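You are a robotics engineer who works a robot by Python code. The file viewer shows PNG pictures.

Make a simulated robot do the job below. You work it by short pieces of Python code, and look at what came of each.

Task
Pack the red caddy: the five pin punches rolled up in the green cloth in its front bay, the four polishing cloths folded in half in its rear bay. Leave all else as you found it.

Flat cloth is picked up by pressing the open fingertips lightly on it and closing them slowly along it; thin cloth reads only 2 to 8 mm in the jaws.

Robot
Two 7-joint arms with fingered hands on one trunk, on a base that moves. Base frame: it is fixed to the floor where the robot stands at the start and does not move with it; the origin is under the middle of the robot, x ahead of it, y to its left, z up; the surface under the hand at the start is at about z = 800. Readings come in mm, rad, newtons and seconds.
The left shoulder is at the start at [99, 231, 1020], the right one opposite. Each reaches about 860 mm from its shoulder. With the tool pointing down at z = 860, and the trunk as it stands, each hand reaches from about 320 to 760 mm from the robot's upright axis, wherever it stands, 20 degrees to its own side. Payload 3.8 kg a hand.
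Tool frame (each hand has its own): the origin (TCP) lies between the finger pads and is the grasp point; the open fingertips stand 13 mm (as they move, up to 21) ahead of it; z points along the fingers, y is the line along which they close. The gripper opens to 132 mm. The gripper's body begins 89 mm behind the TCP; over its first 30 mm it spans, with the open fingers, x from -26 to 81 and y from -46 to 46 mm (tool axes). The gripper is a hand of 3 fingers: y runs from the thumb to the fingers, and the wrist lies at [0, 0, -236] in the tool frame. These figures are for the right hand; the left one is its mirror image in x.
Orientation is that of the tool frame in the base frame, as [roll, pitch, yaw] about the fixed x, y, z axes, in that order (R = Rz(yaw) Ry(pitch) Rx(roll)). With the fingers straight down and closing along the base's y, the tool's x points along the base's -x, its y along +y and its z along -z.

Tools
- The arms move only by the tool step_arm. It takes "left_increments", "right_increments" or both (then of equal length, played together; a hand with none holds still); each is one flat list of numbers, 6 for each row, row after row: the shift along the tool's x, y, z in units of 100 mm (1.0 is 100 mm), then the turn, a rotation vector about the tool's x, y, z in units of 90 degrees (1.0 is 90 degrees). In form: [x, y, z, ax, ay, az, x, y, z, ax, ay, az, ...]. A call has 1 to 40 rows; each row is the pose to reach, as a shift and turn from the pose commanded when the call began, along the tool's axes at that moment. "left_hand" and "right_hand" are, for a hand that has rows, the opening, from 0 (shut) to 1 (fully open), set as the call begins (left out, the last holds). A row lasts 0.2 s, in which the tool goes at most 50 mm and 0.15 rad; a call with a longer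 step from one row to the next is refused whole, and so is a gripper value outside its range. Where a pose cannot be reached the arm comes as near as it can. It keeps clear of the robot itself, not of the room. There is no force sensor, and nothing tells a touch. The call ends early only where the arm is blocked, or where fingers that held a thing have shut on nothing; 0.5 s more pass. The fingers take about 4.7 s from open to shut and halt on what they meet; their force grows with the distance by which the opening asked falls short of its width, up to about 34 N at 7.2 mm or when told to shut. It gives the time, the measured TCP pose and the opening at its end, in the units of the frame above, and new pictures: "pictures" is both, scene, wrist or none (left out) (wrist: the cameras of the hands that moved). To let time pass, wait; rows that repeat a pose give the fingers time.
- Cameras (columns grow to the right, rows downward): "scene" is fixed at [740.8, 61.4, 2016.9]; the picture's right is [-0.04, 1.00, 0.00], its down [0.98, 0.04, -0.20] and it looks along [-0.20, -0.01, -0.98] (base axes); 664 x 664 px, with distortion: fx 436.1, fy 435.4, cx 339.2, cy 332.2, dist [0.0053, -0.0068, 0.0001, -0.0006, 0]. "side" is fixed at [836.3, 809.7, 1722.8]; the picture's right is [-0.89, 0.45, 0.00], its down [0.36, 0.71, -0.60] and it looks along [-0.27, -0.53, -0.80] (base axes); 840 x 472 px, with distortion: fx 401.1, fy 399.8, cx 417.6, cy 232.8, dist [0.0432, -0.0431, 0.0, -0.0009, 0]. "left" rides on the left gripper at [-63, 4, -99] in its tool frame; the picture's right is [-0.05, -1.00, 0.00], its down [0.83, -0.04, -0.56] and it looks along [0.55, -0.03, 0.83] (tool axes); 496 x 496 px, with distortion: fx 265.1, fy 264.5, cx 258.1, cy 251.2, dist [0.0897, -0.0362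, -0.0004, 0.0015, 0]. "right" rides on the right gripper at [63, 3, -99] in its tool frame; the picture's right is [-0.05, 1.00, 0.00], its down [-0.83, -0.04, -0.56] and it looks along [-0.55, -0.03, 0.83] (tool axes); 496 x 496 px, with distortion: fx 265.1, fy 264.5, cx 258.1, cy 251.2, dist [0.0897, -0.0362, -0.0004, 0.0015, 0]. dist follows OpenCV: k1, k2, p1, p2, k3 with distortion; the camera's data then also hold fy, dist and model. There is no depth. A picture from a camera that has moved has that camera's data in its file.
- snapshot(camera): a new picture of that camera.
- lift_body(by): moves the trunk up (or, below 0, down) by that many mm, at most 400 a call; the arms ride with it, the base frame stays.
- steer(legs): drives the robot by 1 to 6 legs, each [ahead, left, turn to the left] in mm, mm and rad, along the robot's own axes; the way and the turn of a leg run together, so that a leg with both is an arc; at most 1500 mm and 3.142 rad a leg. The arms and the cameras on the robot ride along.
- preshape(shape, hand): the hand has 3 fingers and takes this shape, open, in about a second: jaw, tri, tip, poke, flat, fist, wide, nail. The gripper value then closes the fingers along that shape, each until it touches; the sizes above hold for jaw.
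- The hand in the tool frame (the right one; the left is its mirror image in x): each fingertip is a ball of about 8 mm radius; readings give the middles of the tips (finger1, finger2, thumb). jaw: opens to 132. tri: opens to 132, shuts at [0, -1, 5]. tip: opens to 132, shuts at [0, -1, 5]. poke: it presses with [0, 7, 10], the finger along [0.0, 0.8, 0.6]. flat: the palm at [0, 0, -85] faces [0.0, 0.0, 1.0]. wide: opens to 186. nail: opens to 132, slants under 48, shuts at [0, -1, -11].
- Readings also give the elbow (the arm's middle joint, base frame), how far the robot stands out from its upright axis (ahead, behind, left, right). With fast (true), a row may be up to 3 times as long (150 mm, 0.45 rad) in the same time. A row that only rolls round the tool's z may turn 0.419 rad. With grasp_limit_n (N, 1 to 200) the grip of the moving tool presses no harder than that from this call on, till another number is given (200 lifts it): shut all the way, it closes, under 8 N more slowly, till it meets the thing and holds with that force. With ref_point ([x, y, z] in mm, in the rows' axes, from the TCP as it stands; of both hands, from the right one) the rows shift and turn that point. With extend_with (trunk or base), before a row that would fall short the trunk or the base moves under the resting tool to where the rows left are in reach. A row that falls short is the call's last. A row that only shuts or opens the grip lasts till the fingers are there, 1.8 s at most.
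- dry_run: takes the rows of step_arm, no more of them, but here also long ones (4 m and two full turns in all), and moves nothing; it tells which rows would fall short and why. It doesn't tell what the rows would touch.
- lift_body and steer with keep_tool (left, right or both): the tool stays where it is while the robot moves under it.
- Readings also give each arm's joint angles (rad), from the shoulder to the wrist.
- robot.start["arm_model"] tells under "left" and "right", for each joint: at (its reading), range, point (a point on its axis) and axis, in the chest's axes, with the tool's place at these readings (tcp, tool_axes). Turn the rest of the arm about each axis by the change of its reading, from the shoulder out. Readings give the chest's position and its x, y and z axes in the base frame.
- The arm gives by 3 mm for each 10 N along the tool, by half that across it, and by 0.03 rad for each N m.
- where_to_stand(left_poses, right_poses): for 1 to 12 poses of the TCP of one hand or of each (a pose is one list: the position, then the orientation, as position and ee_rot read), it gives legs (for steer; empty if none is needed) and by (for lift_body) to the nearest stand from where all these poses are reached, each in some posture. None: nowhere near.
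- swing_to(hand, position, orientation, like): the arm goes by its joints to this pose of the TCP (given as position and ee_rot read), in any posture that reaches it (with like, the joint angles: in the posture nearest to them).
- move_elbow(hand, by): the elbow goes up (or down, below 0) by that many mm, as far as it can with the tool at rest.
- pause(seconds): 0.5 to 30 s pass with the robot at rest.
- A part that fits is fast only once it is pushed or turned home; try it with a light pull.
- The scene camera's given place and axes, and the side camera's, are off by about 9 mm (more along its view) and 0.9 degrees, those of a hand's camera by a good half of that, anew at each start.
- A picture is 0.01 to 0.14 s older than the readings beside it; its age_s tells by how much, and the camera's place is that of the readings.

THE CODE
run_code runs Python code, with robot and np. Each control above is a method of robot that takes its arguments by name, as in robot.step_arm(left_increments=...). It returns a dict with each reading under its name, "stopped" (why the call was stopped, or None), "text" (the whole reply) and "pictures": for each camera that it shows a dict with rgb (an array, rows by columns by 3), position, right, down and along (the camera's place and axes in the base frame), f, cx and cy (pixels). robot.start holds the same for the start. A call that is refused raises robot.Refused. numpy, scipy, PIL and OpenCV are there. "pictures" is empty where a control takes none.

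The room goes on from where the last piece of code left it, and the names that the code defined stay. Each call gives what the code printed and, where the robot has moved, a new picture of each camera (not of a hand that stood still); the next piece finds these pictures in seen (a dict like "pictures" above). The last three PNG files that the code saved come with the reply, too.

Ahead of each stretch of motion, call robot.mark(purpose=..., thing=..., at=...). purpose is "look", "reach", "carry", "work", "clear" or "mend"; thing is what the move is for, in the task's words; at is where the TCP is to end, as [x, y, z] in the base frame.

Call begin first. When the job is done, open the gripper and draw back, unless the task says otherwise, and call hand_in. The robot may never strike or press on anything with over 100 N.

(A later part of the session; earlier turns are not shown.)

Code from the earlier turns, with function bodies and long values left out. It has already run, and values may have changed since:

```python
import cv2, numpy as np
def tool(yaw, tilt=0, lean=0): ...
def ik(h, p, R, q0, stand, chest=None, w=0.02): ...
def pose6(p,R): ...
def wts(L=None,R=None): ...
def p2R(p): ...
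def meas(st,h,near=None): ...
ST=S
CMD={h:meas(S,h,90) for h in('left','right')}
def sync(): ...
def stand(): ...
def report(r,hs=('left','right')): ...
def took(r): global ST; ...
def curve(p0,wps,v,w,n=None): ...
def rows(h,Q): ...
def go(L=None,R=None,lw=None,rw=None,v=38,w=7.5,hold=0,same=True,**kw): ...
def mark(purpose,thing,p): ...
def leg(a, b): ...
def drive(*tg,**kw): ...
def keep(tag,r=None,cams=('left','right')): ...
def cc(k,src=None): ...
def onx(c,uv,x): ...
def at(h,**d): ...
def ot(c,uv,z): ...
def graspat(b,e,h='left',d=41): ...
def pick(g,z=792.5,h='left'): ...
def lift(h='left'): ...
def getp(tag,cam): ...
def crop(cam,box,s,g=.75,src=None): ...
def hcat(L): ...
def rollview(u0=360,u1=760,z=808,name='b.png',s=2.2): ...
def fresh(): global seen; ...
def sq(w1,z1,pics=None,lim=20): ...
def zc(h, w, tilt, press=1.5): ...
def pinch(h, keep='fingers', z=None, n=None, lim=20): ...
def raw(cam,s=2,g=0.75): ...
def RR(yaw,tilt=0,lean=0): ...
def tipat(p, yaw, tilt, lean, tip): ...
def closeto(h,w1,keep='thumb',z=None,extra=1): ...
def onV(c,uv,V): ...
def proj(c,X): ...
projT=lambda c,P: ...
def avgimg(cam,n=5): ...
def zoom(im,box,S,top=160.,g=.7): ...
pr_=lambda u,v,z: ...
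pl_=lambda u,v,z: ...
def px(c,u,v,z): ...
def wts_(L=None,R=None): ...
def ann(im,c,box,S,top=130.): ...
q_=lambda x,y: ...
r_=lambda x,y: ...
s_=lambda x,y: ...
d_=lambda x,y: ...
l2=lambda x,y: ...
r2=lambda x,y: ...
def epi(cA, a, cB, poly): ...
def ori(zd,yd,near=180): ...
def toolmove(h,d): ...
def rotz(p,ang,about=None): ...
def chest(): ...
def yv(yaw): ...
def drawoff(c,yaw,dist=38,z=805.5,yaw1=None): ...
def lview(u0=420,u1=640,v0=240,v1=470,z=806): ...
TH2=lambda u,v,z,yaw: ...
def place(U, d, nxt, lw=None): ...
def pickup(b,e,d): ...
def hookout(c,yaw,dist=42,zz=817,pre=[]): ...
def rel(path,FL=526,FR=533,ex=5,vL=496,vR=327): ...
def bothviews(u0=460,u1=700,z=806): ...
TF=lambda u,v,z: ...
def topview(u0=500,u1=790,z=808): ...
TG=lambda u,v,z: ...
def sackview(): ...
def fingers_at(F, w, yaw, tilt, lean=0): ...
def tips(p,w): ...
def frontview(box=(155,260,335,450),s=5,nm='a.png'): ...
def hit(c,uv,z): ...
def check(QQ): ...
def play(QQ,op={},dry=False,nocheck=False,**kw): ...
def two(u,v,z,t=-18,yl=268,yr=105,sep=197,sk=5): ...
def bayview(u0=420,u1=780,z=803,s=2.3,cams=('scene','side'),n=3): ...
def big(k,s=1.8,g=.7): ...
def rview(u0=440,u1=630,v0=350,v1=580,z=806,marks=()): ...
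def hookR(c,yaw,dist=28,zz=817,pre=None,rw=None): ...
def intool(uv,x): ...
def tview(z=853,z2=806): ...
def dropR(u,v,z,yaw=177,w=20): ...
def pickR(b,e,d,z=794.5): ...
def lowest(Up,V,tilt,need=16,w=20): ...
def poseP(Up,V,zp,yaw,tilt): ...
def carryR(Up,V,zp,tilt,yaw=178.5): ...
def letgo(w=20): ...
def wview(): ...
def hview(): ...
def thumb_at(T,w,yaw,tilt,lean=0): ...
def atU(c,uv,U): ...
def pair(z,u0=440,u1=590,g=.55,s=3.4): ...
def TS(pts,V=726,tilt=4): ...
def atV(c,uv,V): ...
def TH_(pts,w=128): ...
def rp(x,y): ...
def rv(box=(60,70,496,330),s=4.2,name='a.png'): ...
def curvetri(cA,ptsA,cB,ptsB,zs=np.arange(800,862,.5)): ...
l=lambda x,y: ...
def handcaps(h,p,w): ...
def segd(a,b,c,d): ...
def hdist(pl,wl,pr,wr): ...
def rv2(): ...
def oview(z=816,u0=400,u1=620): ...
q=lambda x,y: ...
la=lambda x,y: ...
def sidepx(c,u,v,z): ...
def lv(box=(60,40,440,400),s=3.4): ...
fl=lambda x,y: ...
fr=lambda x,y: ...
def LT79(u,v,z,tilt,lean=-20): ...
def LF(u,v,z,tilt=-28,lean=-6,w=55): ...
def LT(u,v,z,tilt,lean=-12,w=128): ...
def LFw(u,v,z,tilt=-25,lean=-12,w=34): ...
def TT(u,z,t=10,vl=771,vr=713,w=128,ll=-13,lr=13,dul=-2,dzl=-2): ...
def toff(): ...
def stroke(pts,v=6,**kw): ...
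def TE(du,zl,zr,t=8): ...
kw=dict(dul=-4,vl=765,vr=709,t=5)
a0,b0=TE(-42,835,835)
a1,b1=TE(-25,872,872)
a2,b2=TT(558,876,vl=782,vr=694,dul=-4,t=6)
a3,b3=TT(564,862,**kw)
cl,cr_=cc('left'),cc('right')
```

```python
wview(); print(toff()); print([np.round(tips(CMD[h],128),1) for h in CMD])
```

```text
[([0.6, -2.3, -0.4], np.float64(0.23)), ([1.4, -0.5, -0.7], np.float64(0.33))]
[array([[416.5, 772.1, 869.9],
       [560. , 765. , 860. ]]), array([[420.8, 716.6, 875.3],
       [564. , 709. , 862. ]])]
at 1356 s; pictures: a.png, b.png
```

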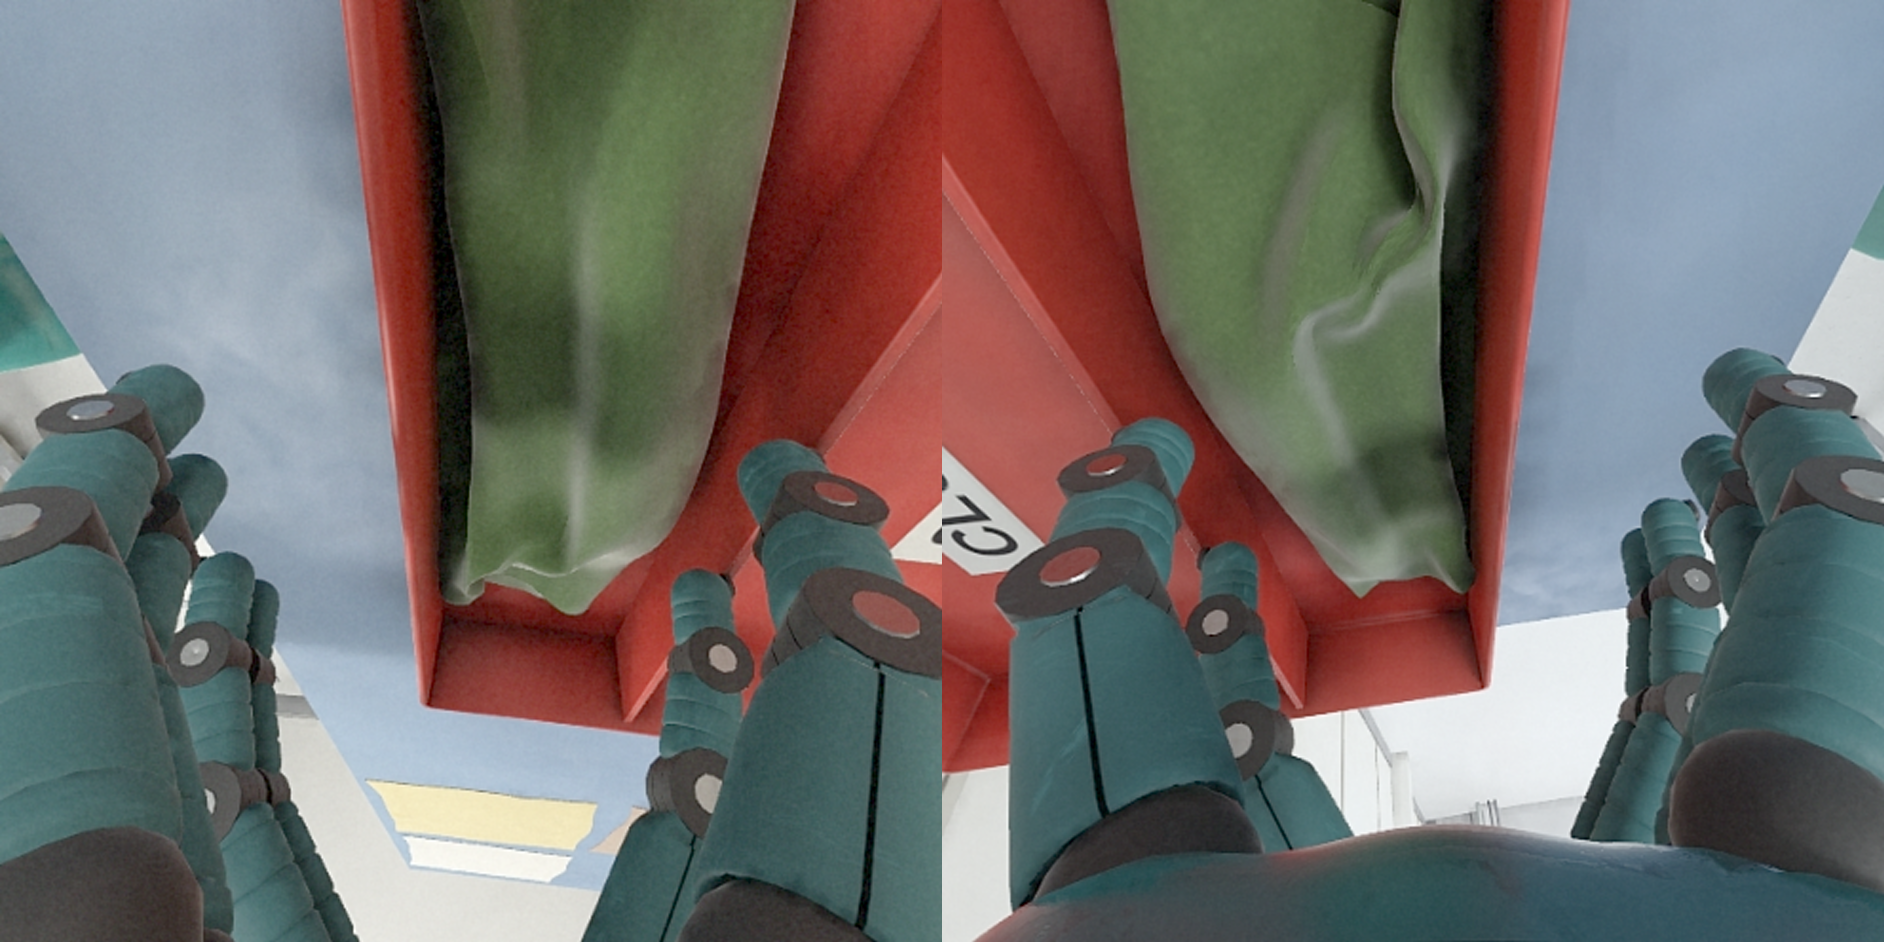

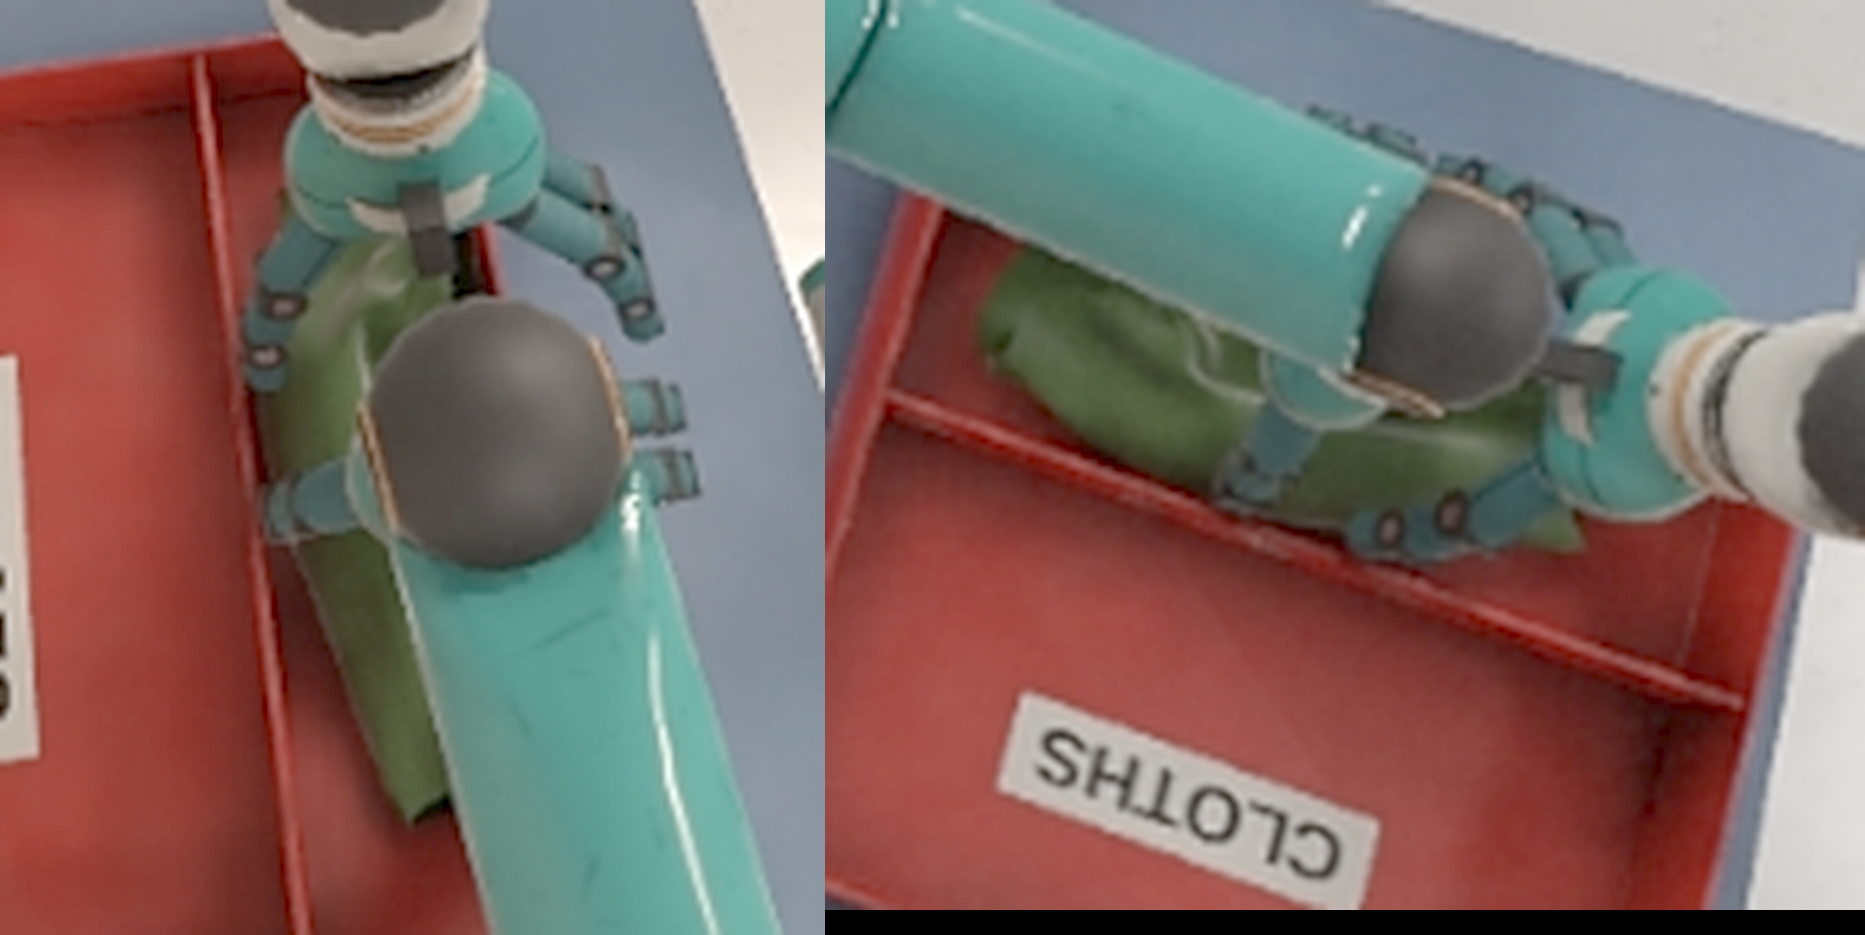

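```python
kw=dict(dul=-3,vl=765,vr=709,t=5)
mark('work','green cloth',TT(545,822,**kw)[1])
stroke([(561.5,848),(561,832)],v=7,**kw)
wview()
```

```text
None [([0.6, -1.3, 0.2], np.float64(0.18)), ([1.7, -1.1, -0.3], np.float64(0.31))]
at 1358 s; pictures: scene, right, left, side, a.png, b.png
```

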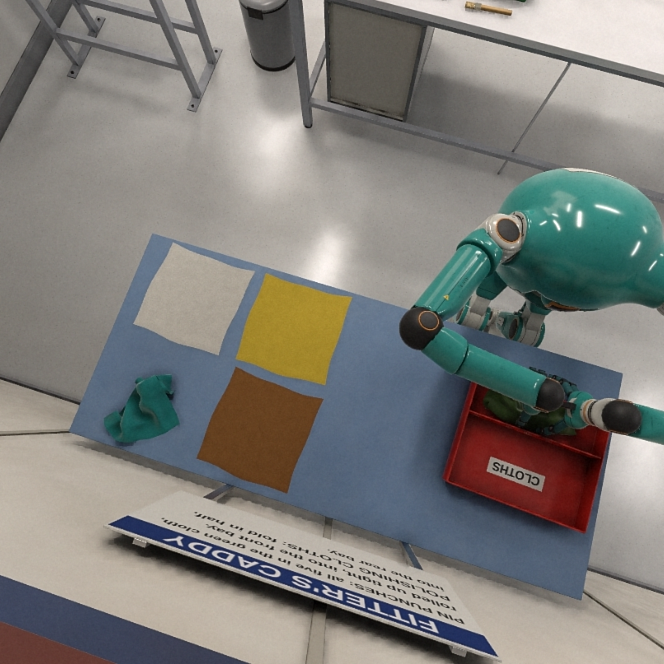

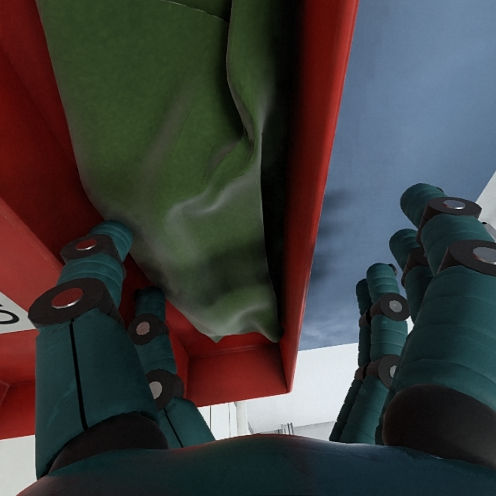

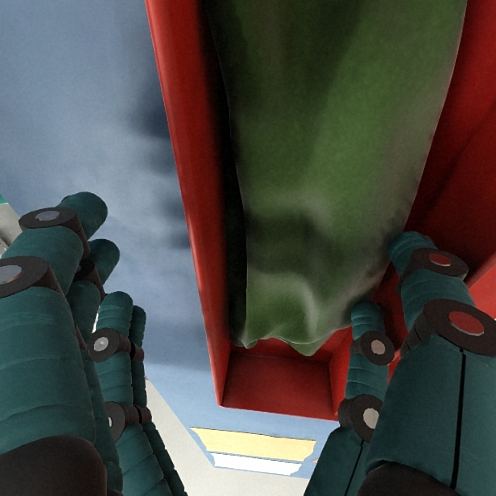

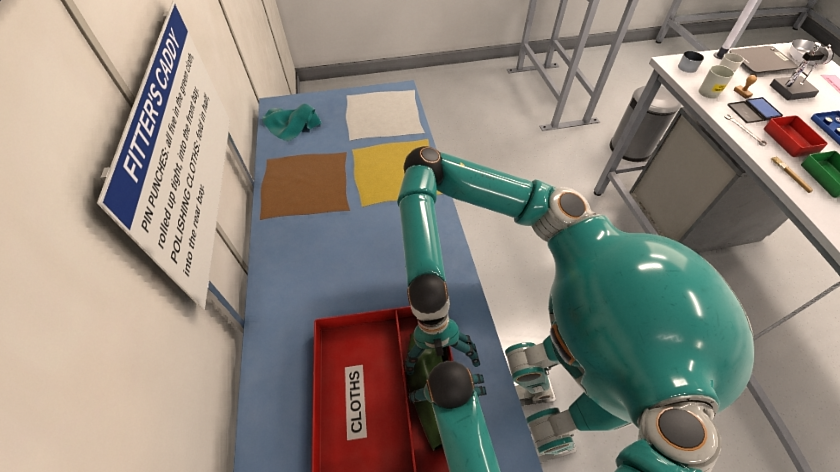

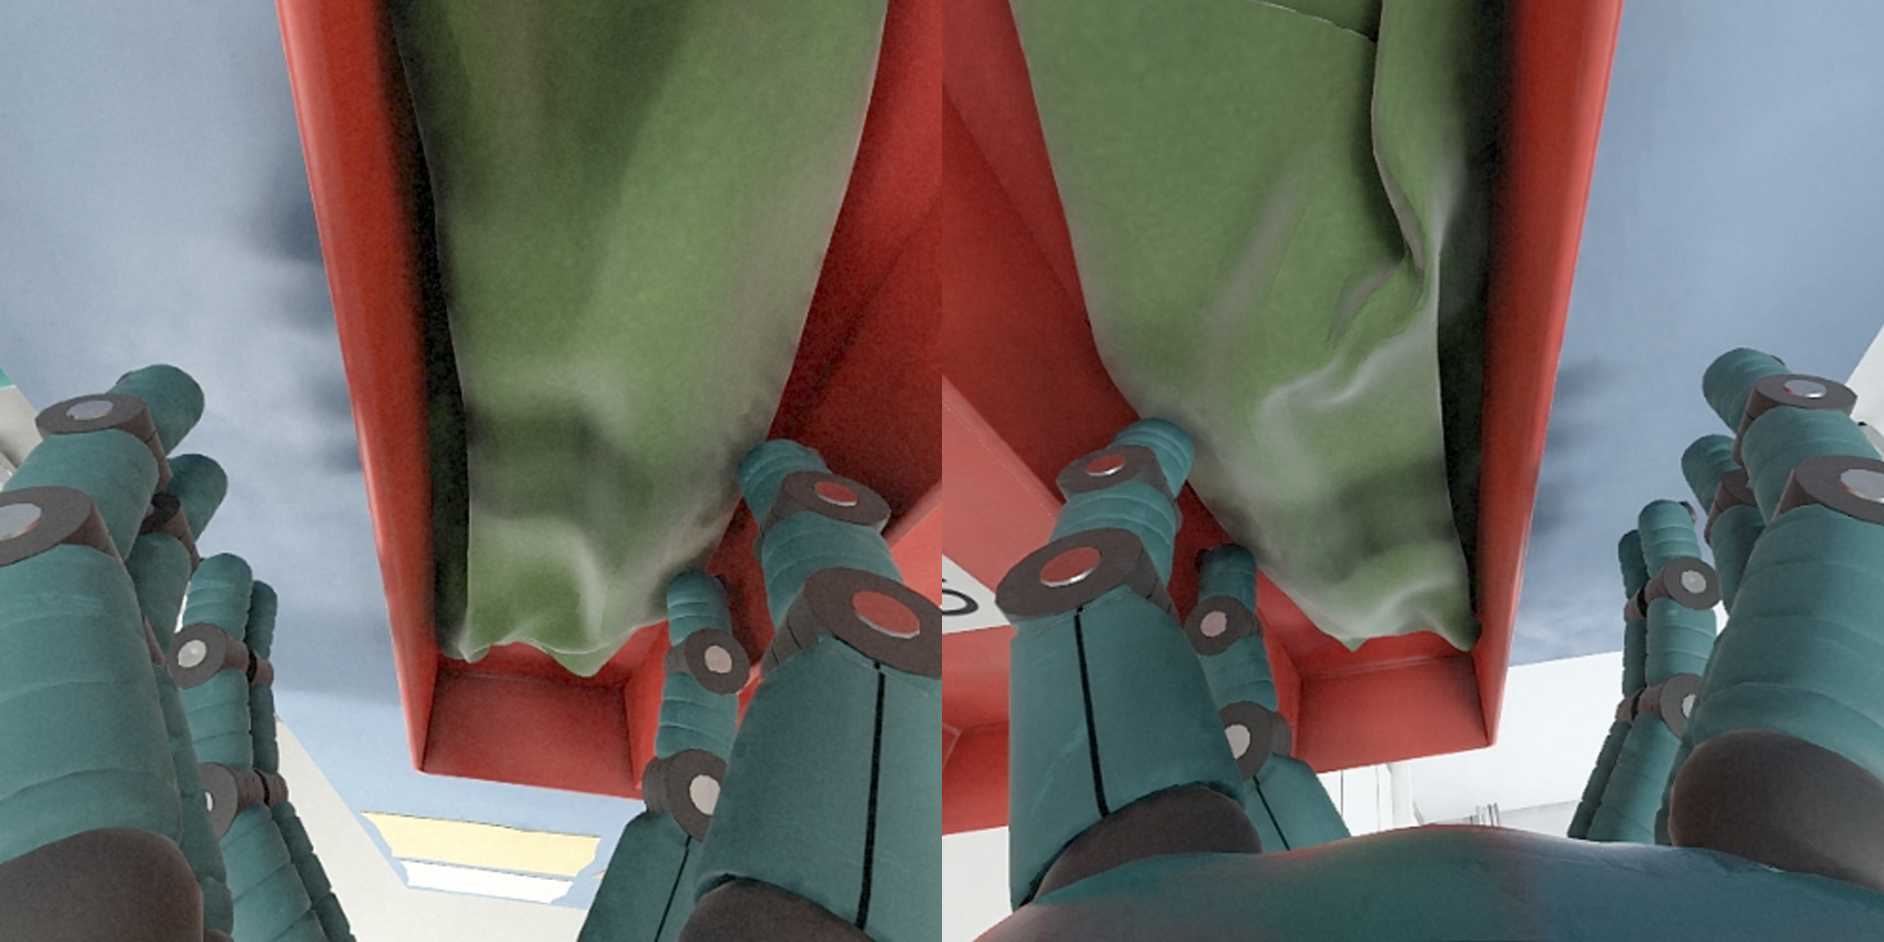

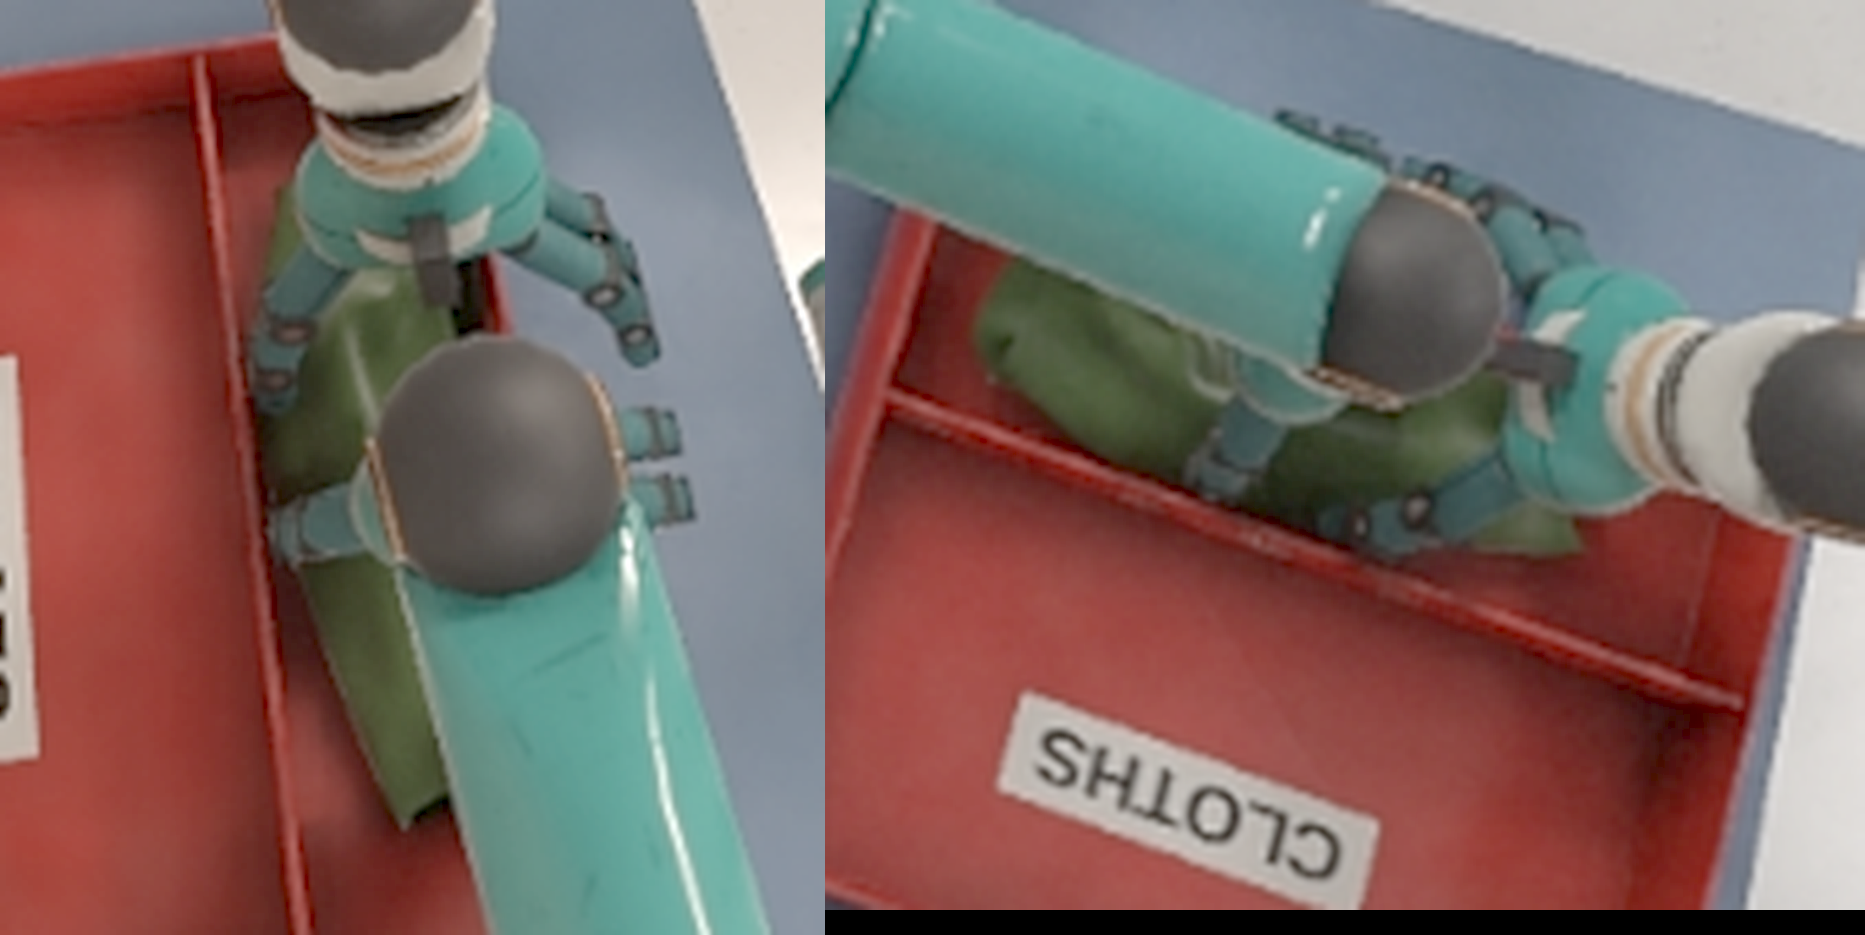

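```python
stroke([(561,824),(559,819)],v=5,**kw)
wview()
```

```text
None [([0.2, -1.5, 0.6], np.float64(0.06)), ([1.0, -0.6, 0.1], np.float64(0.07))]
at 1359 s; pictures: scene, right, left, side, a.png, b.png
```

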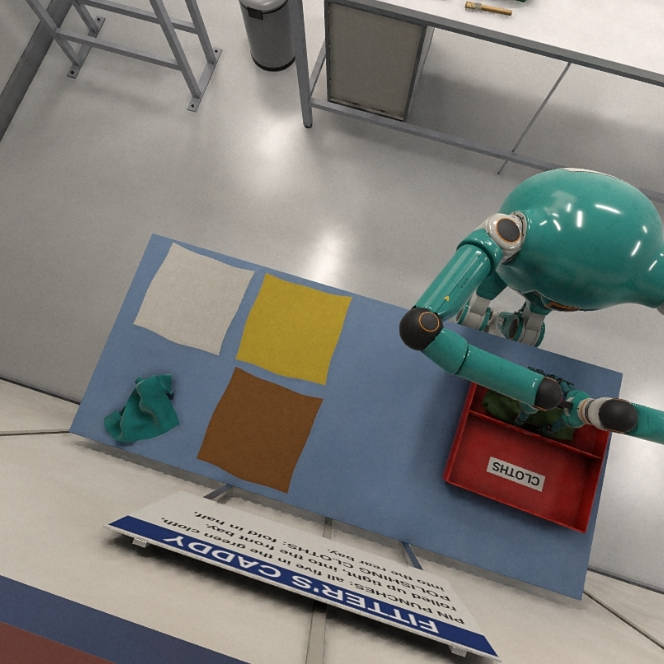

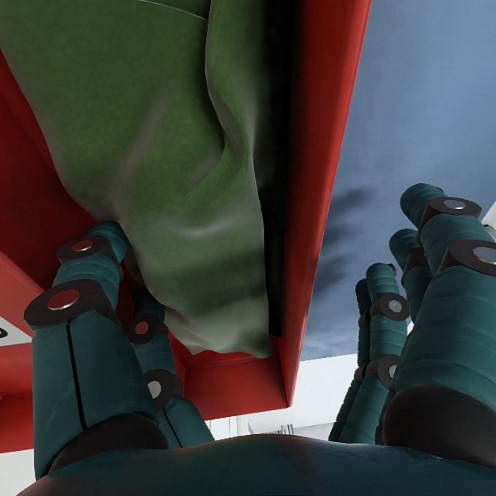

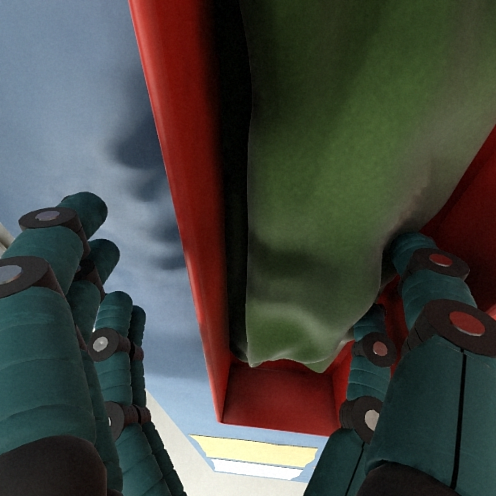

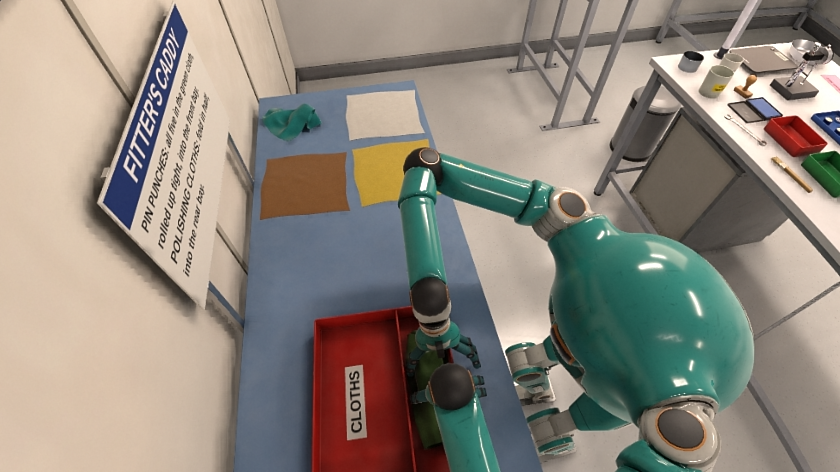

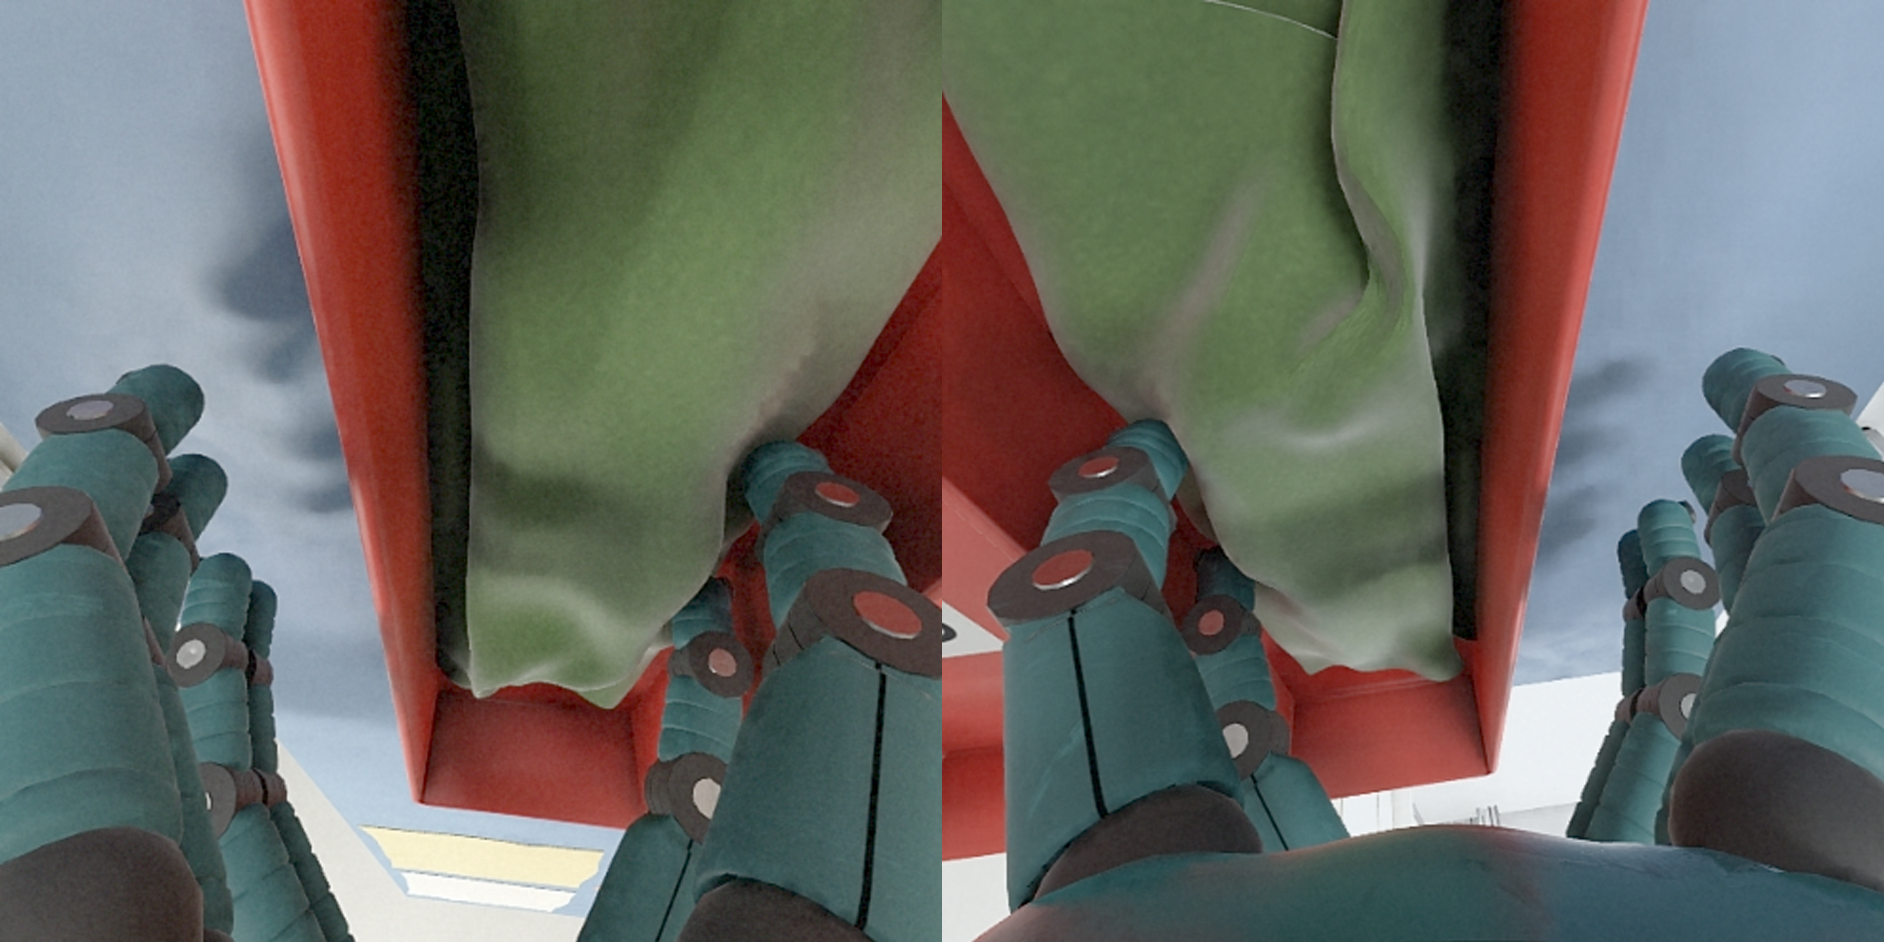

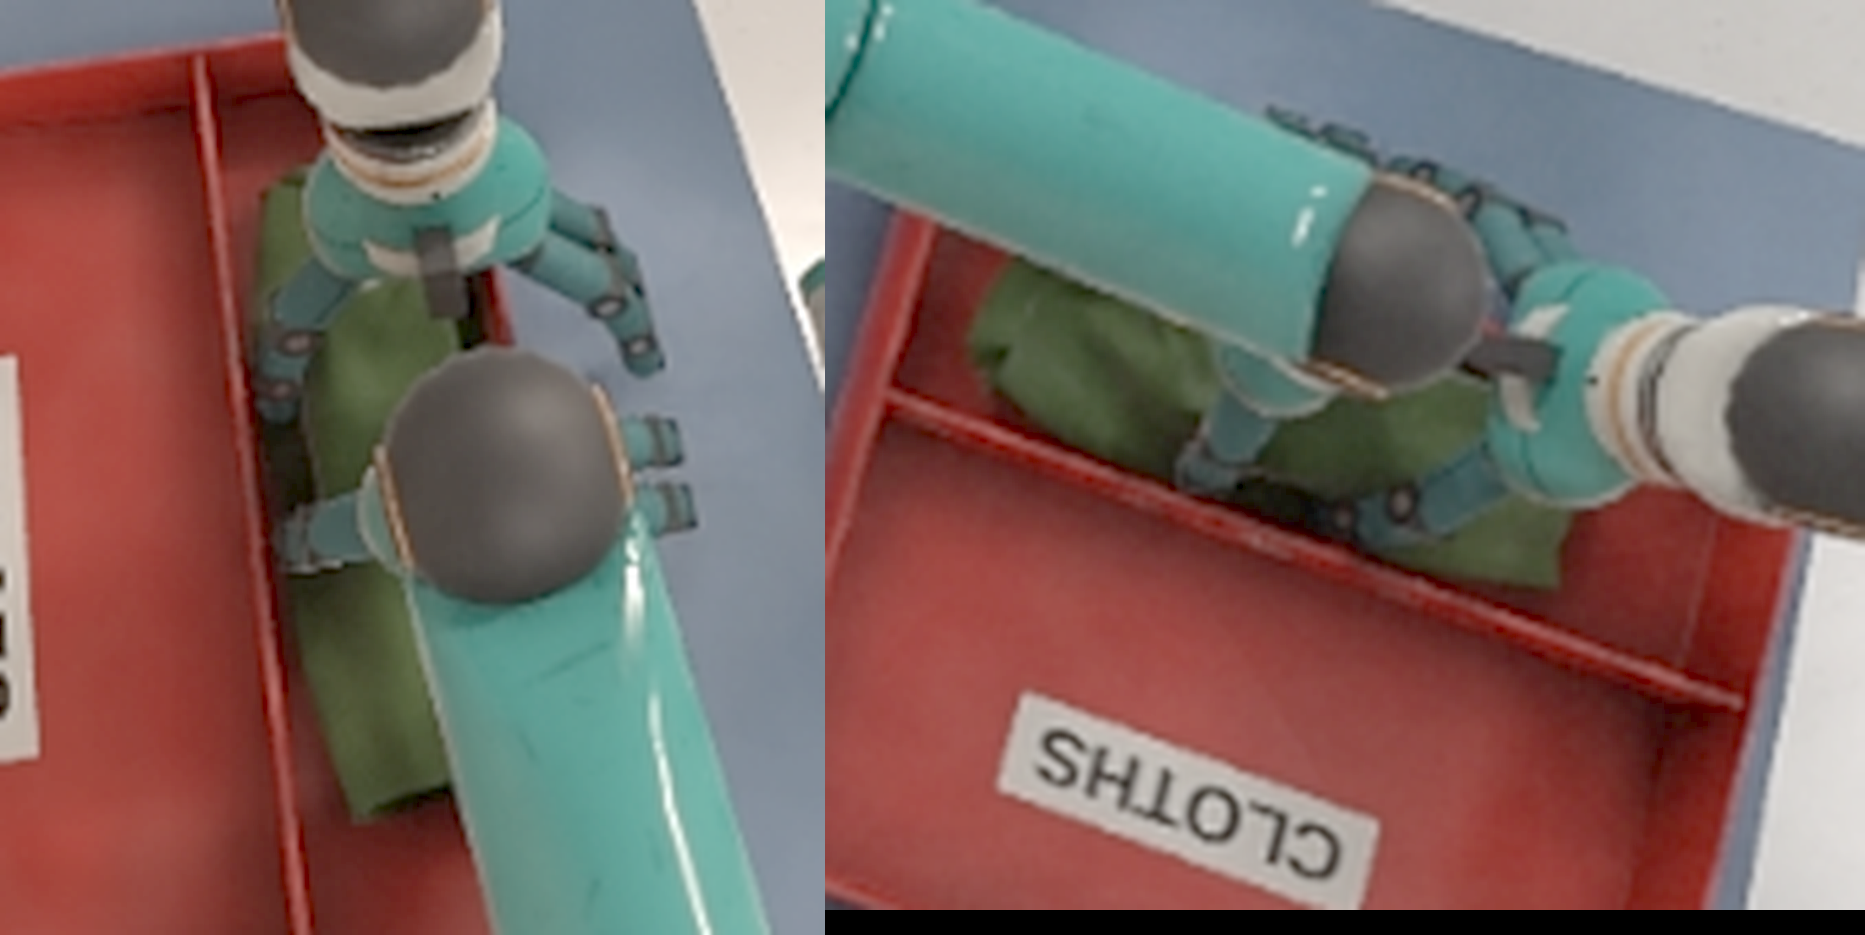

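```python
stroke([(552,819),(545,820)],v=4,**kw)
wview()
```

```text
None [([1.1, -1.8, 0.5], np.float64(0.18)), ([1.6, -0.7, -0.1], np.float64(-0.08))]
at 1361 s; pictures: scene, right, left, side, a.png, b.png
```

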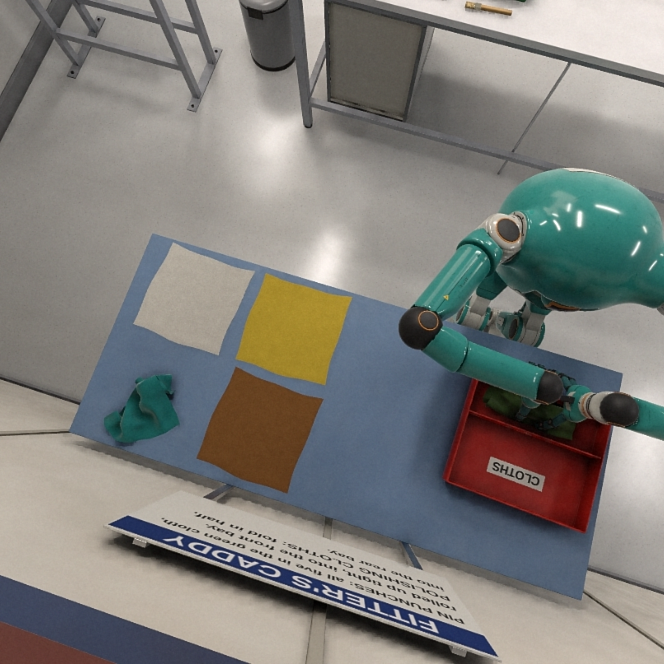

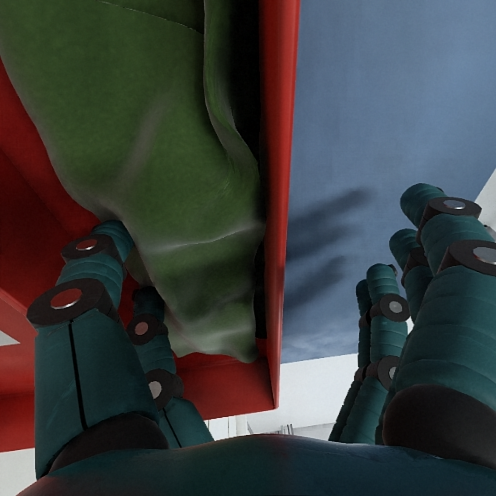

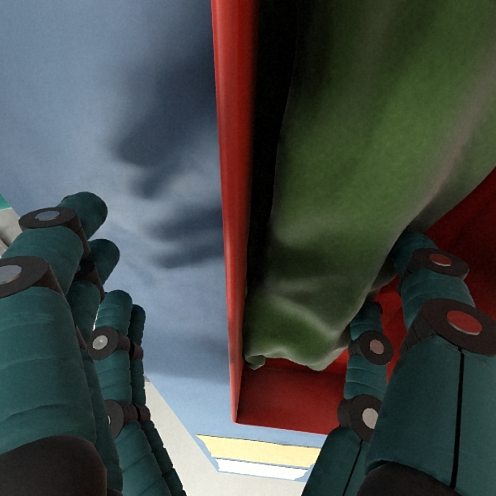

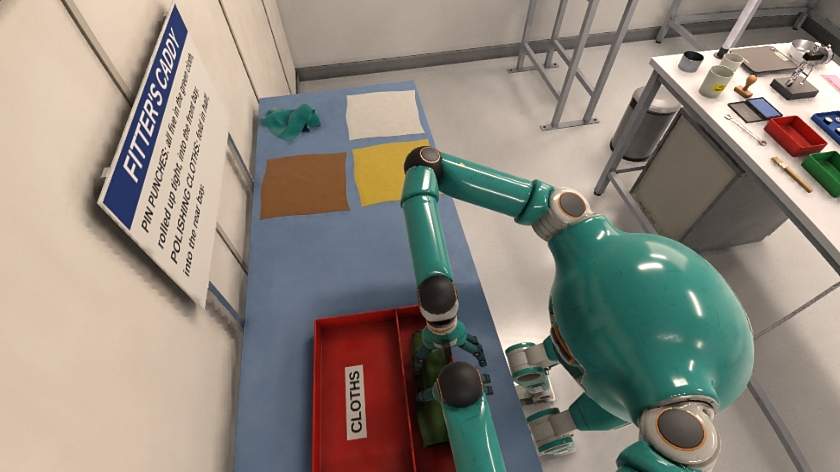

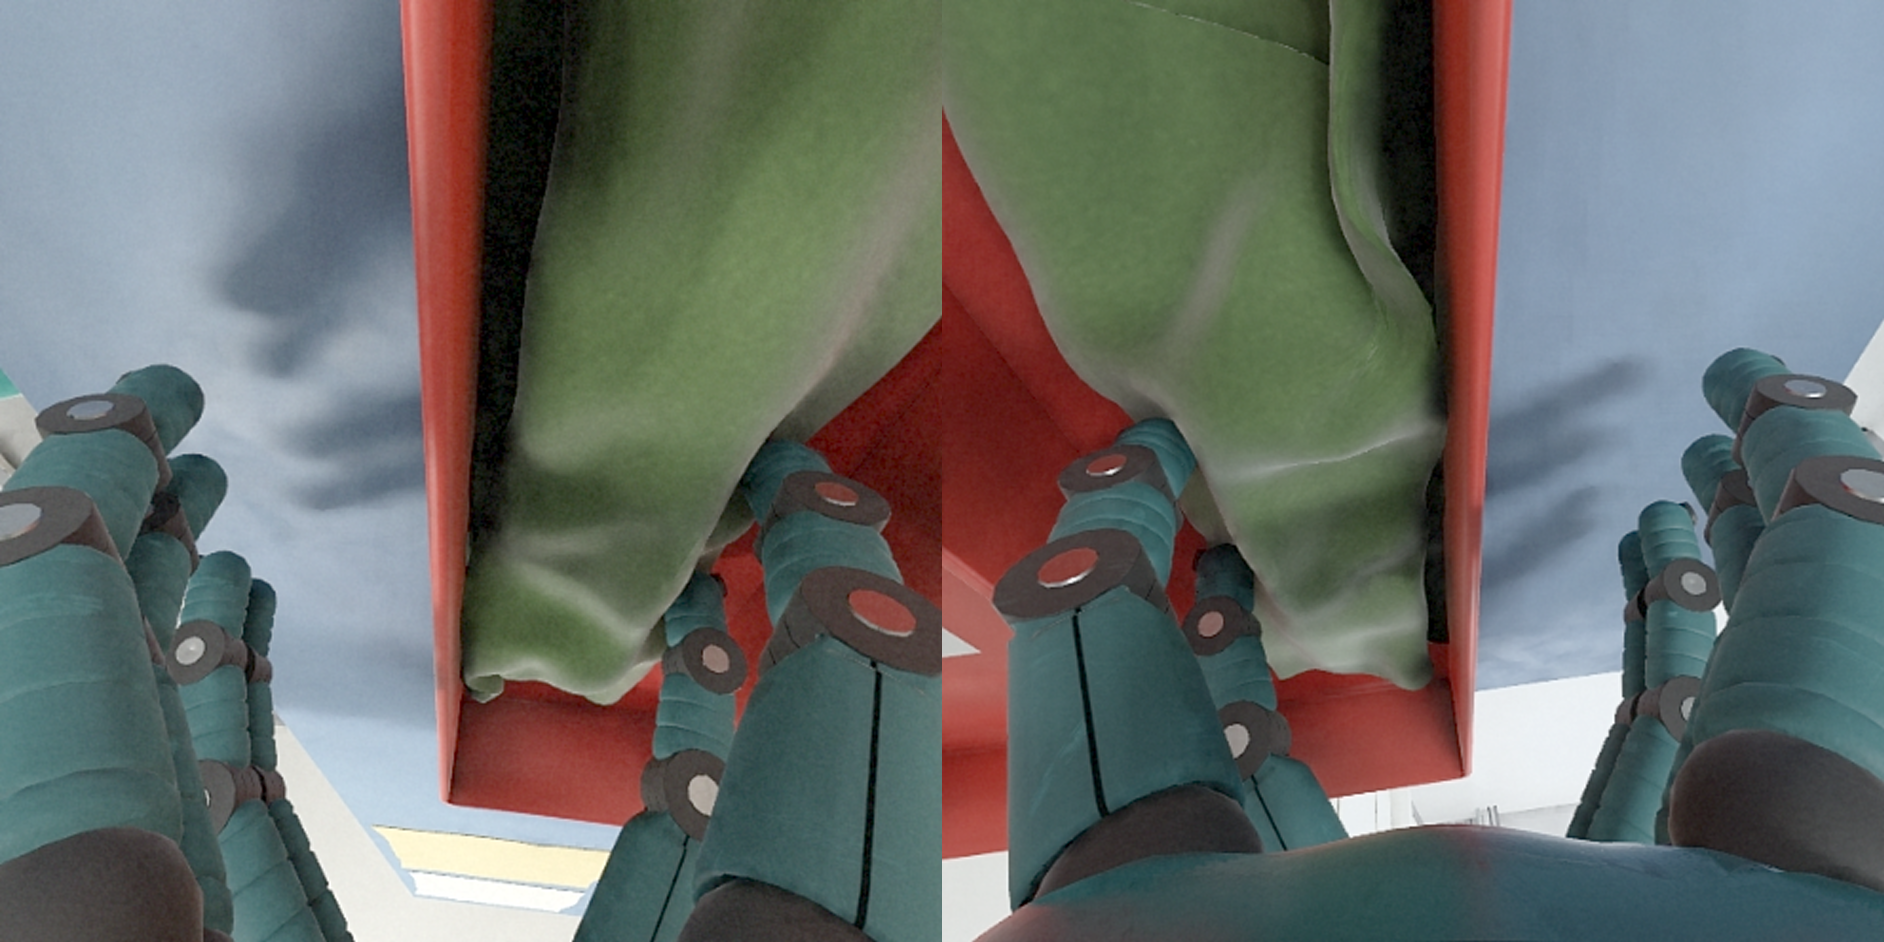

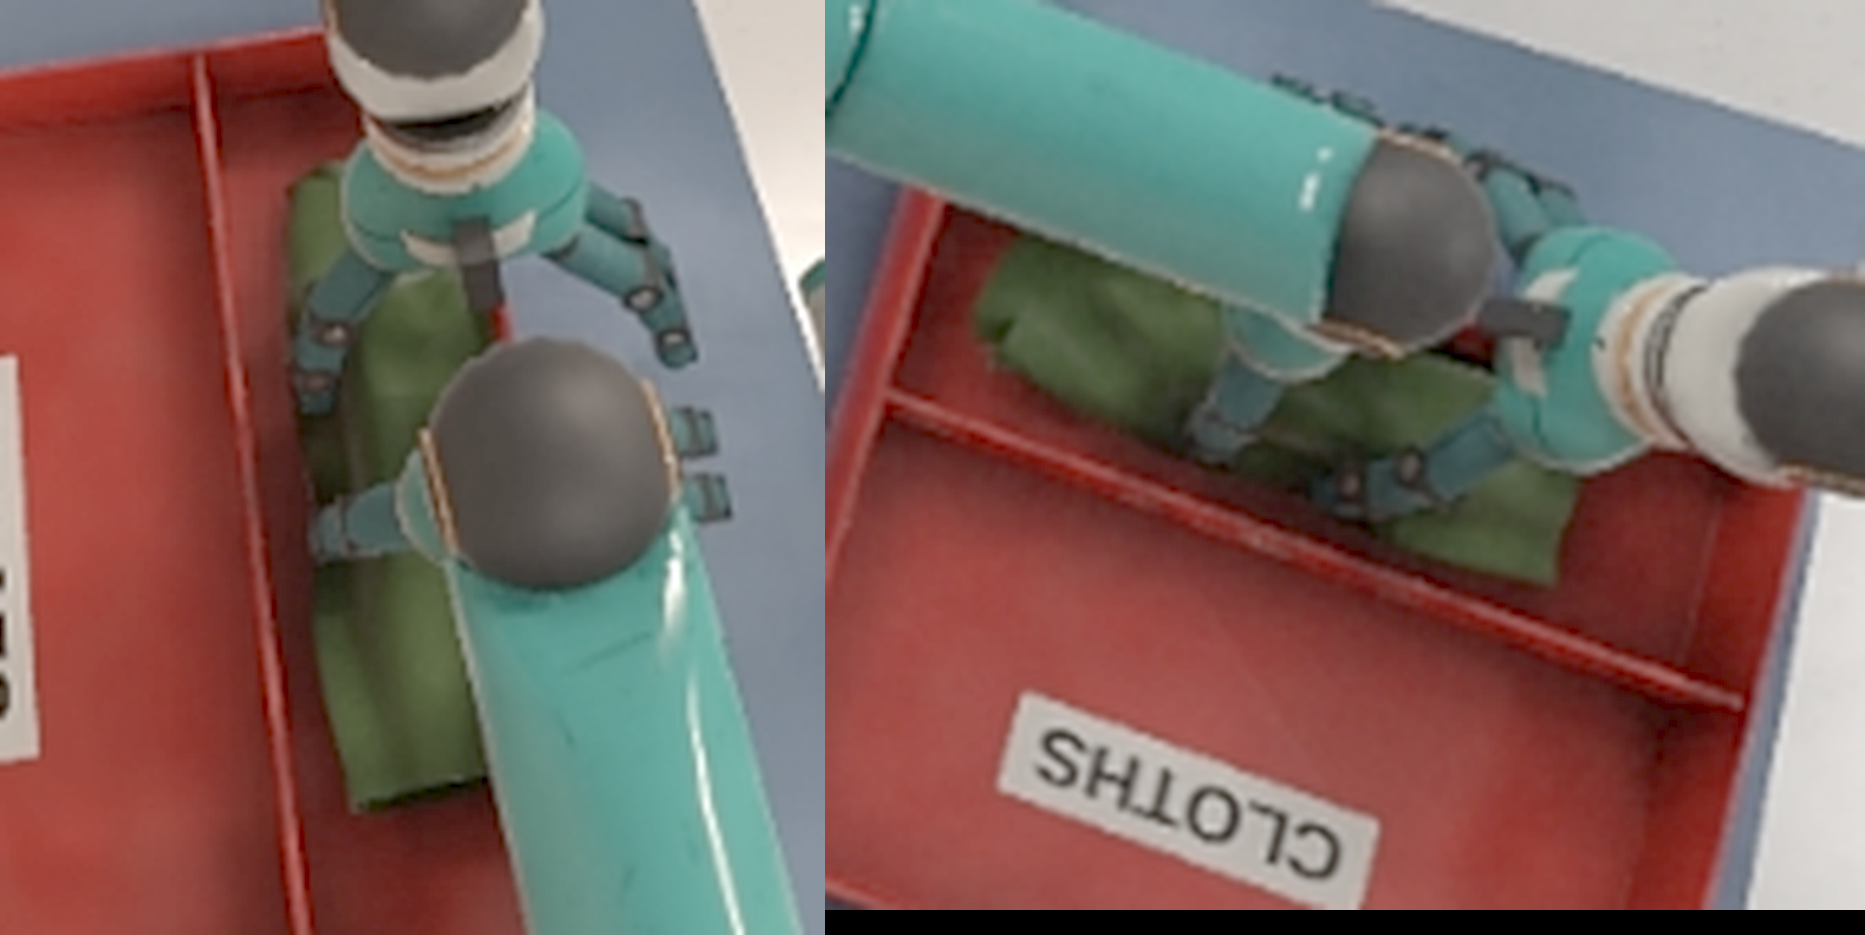

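```python
stroke([(540,822)],v=3,**kw)
wview()
```

```text
None [([0.9, -1.8, 0.9], np.float64(0.18)), ([1.5, -0.6, -0.5], np.float64(-0.08))]
at 1362 s; pictures: scene, right, left, side, a.png, b.png
```

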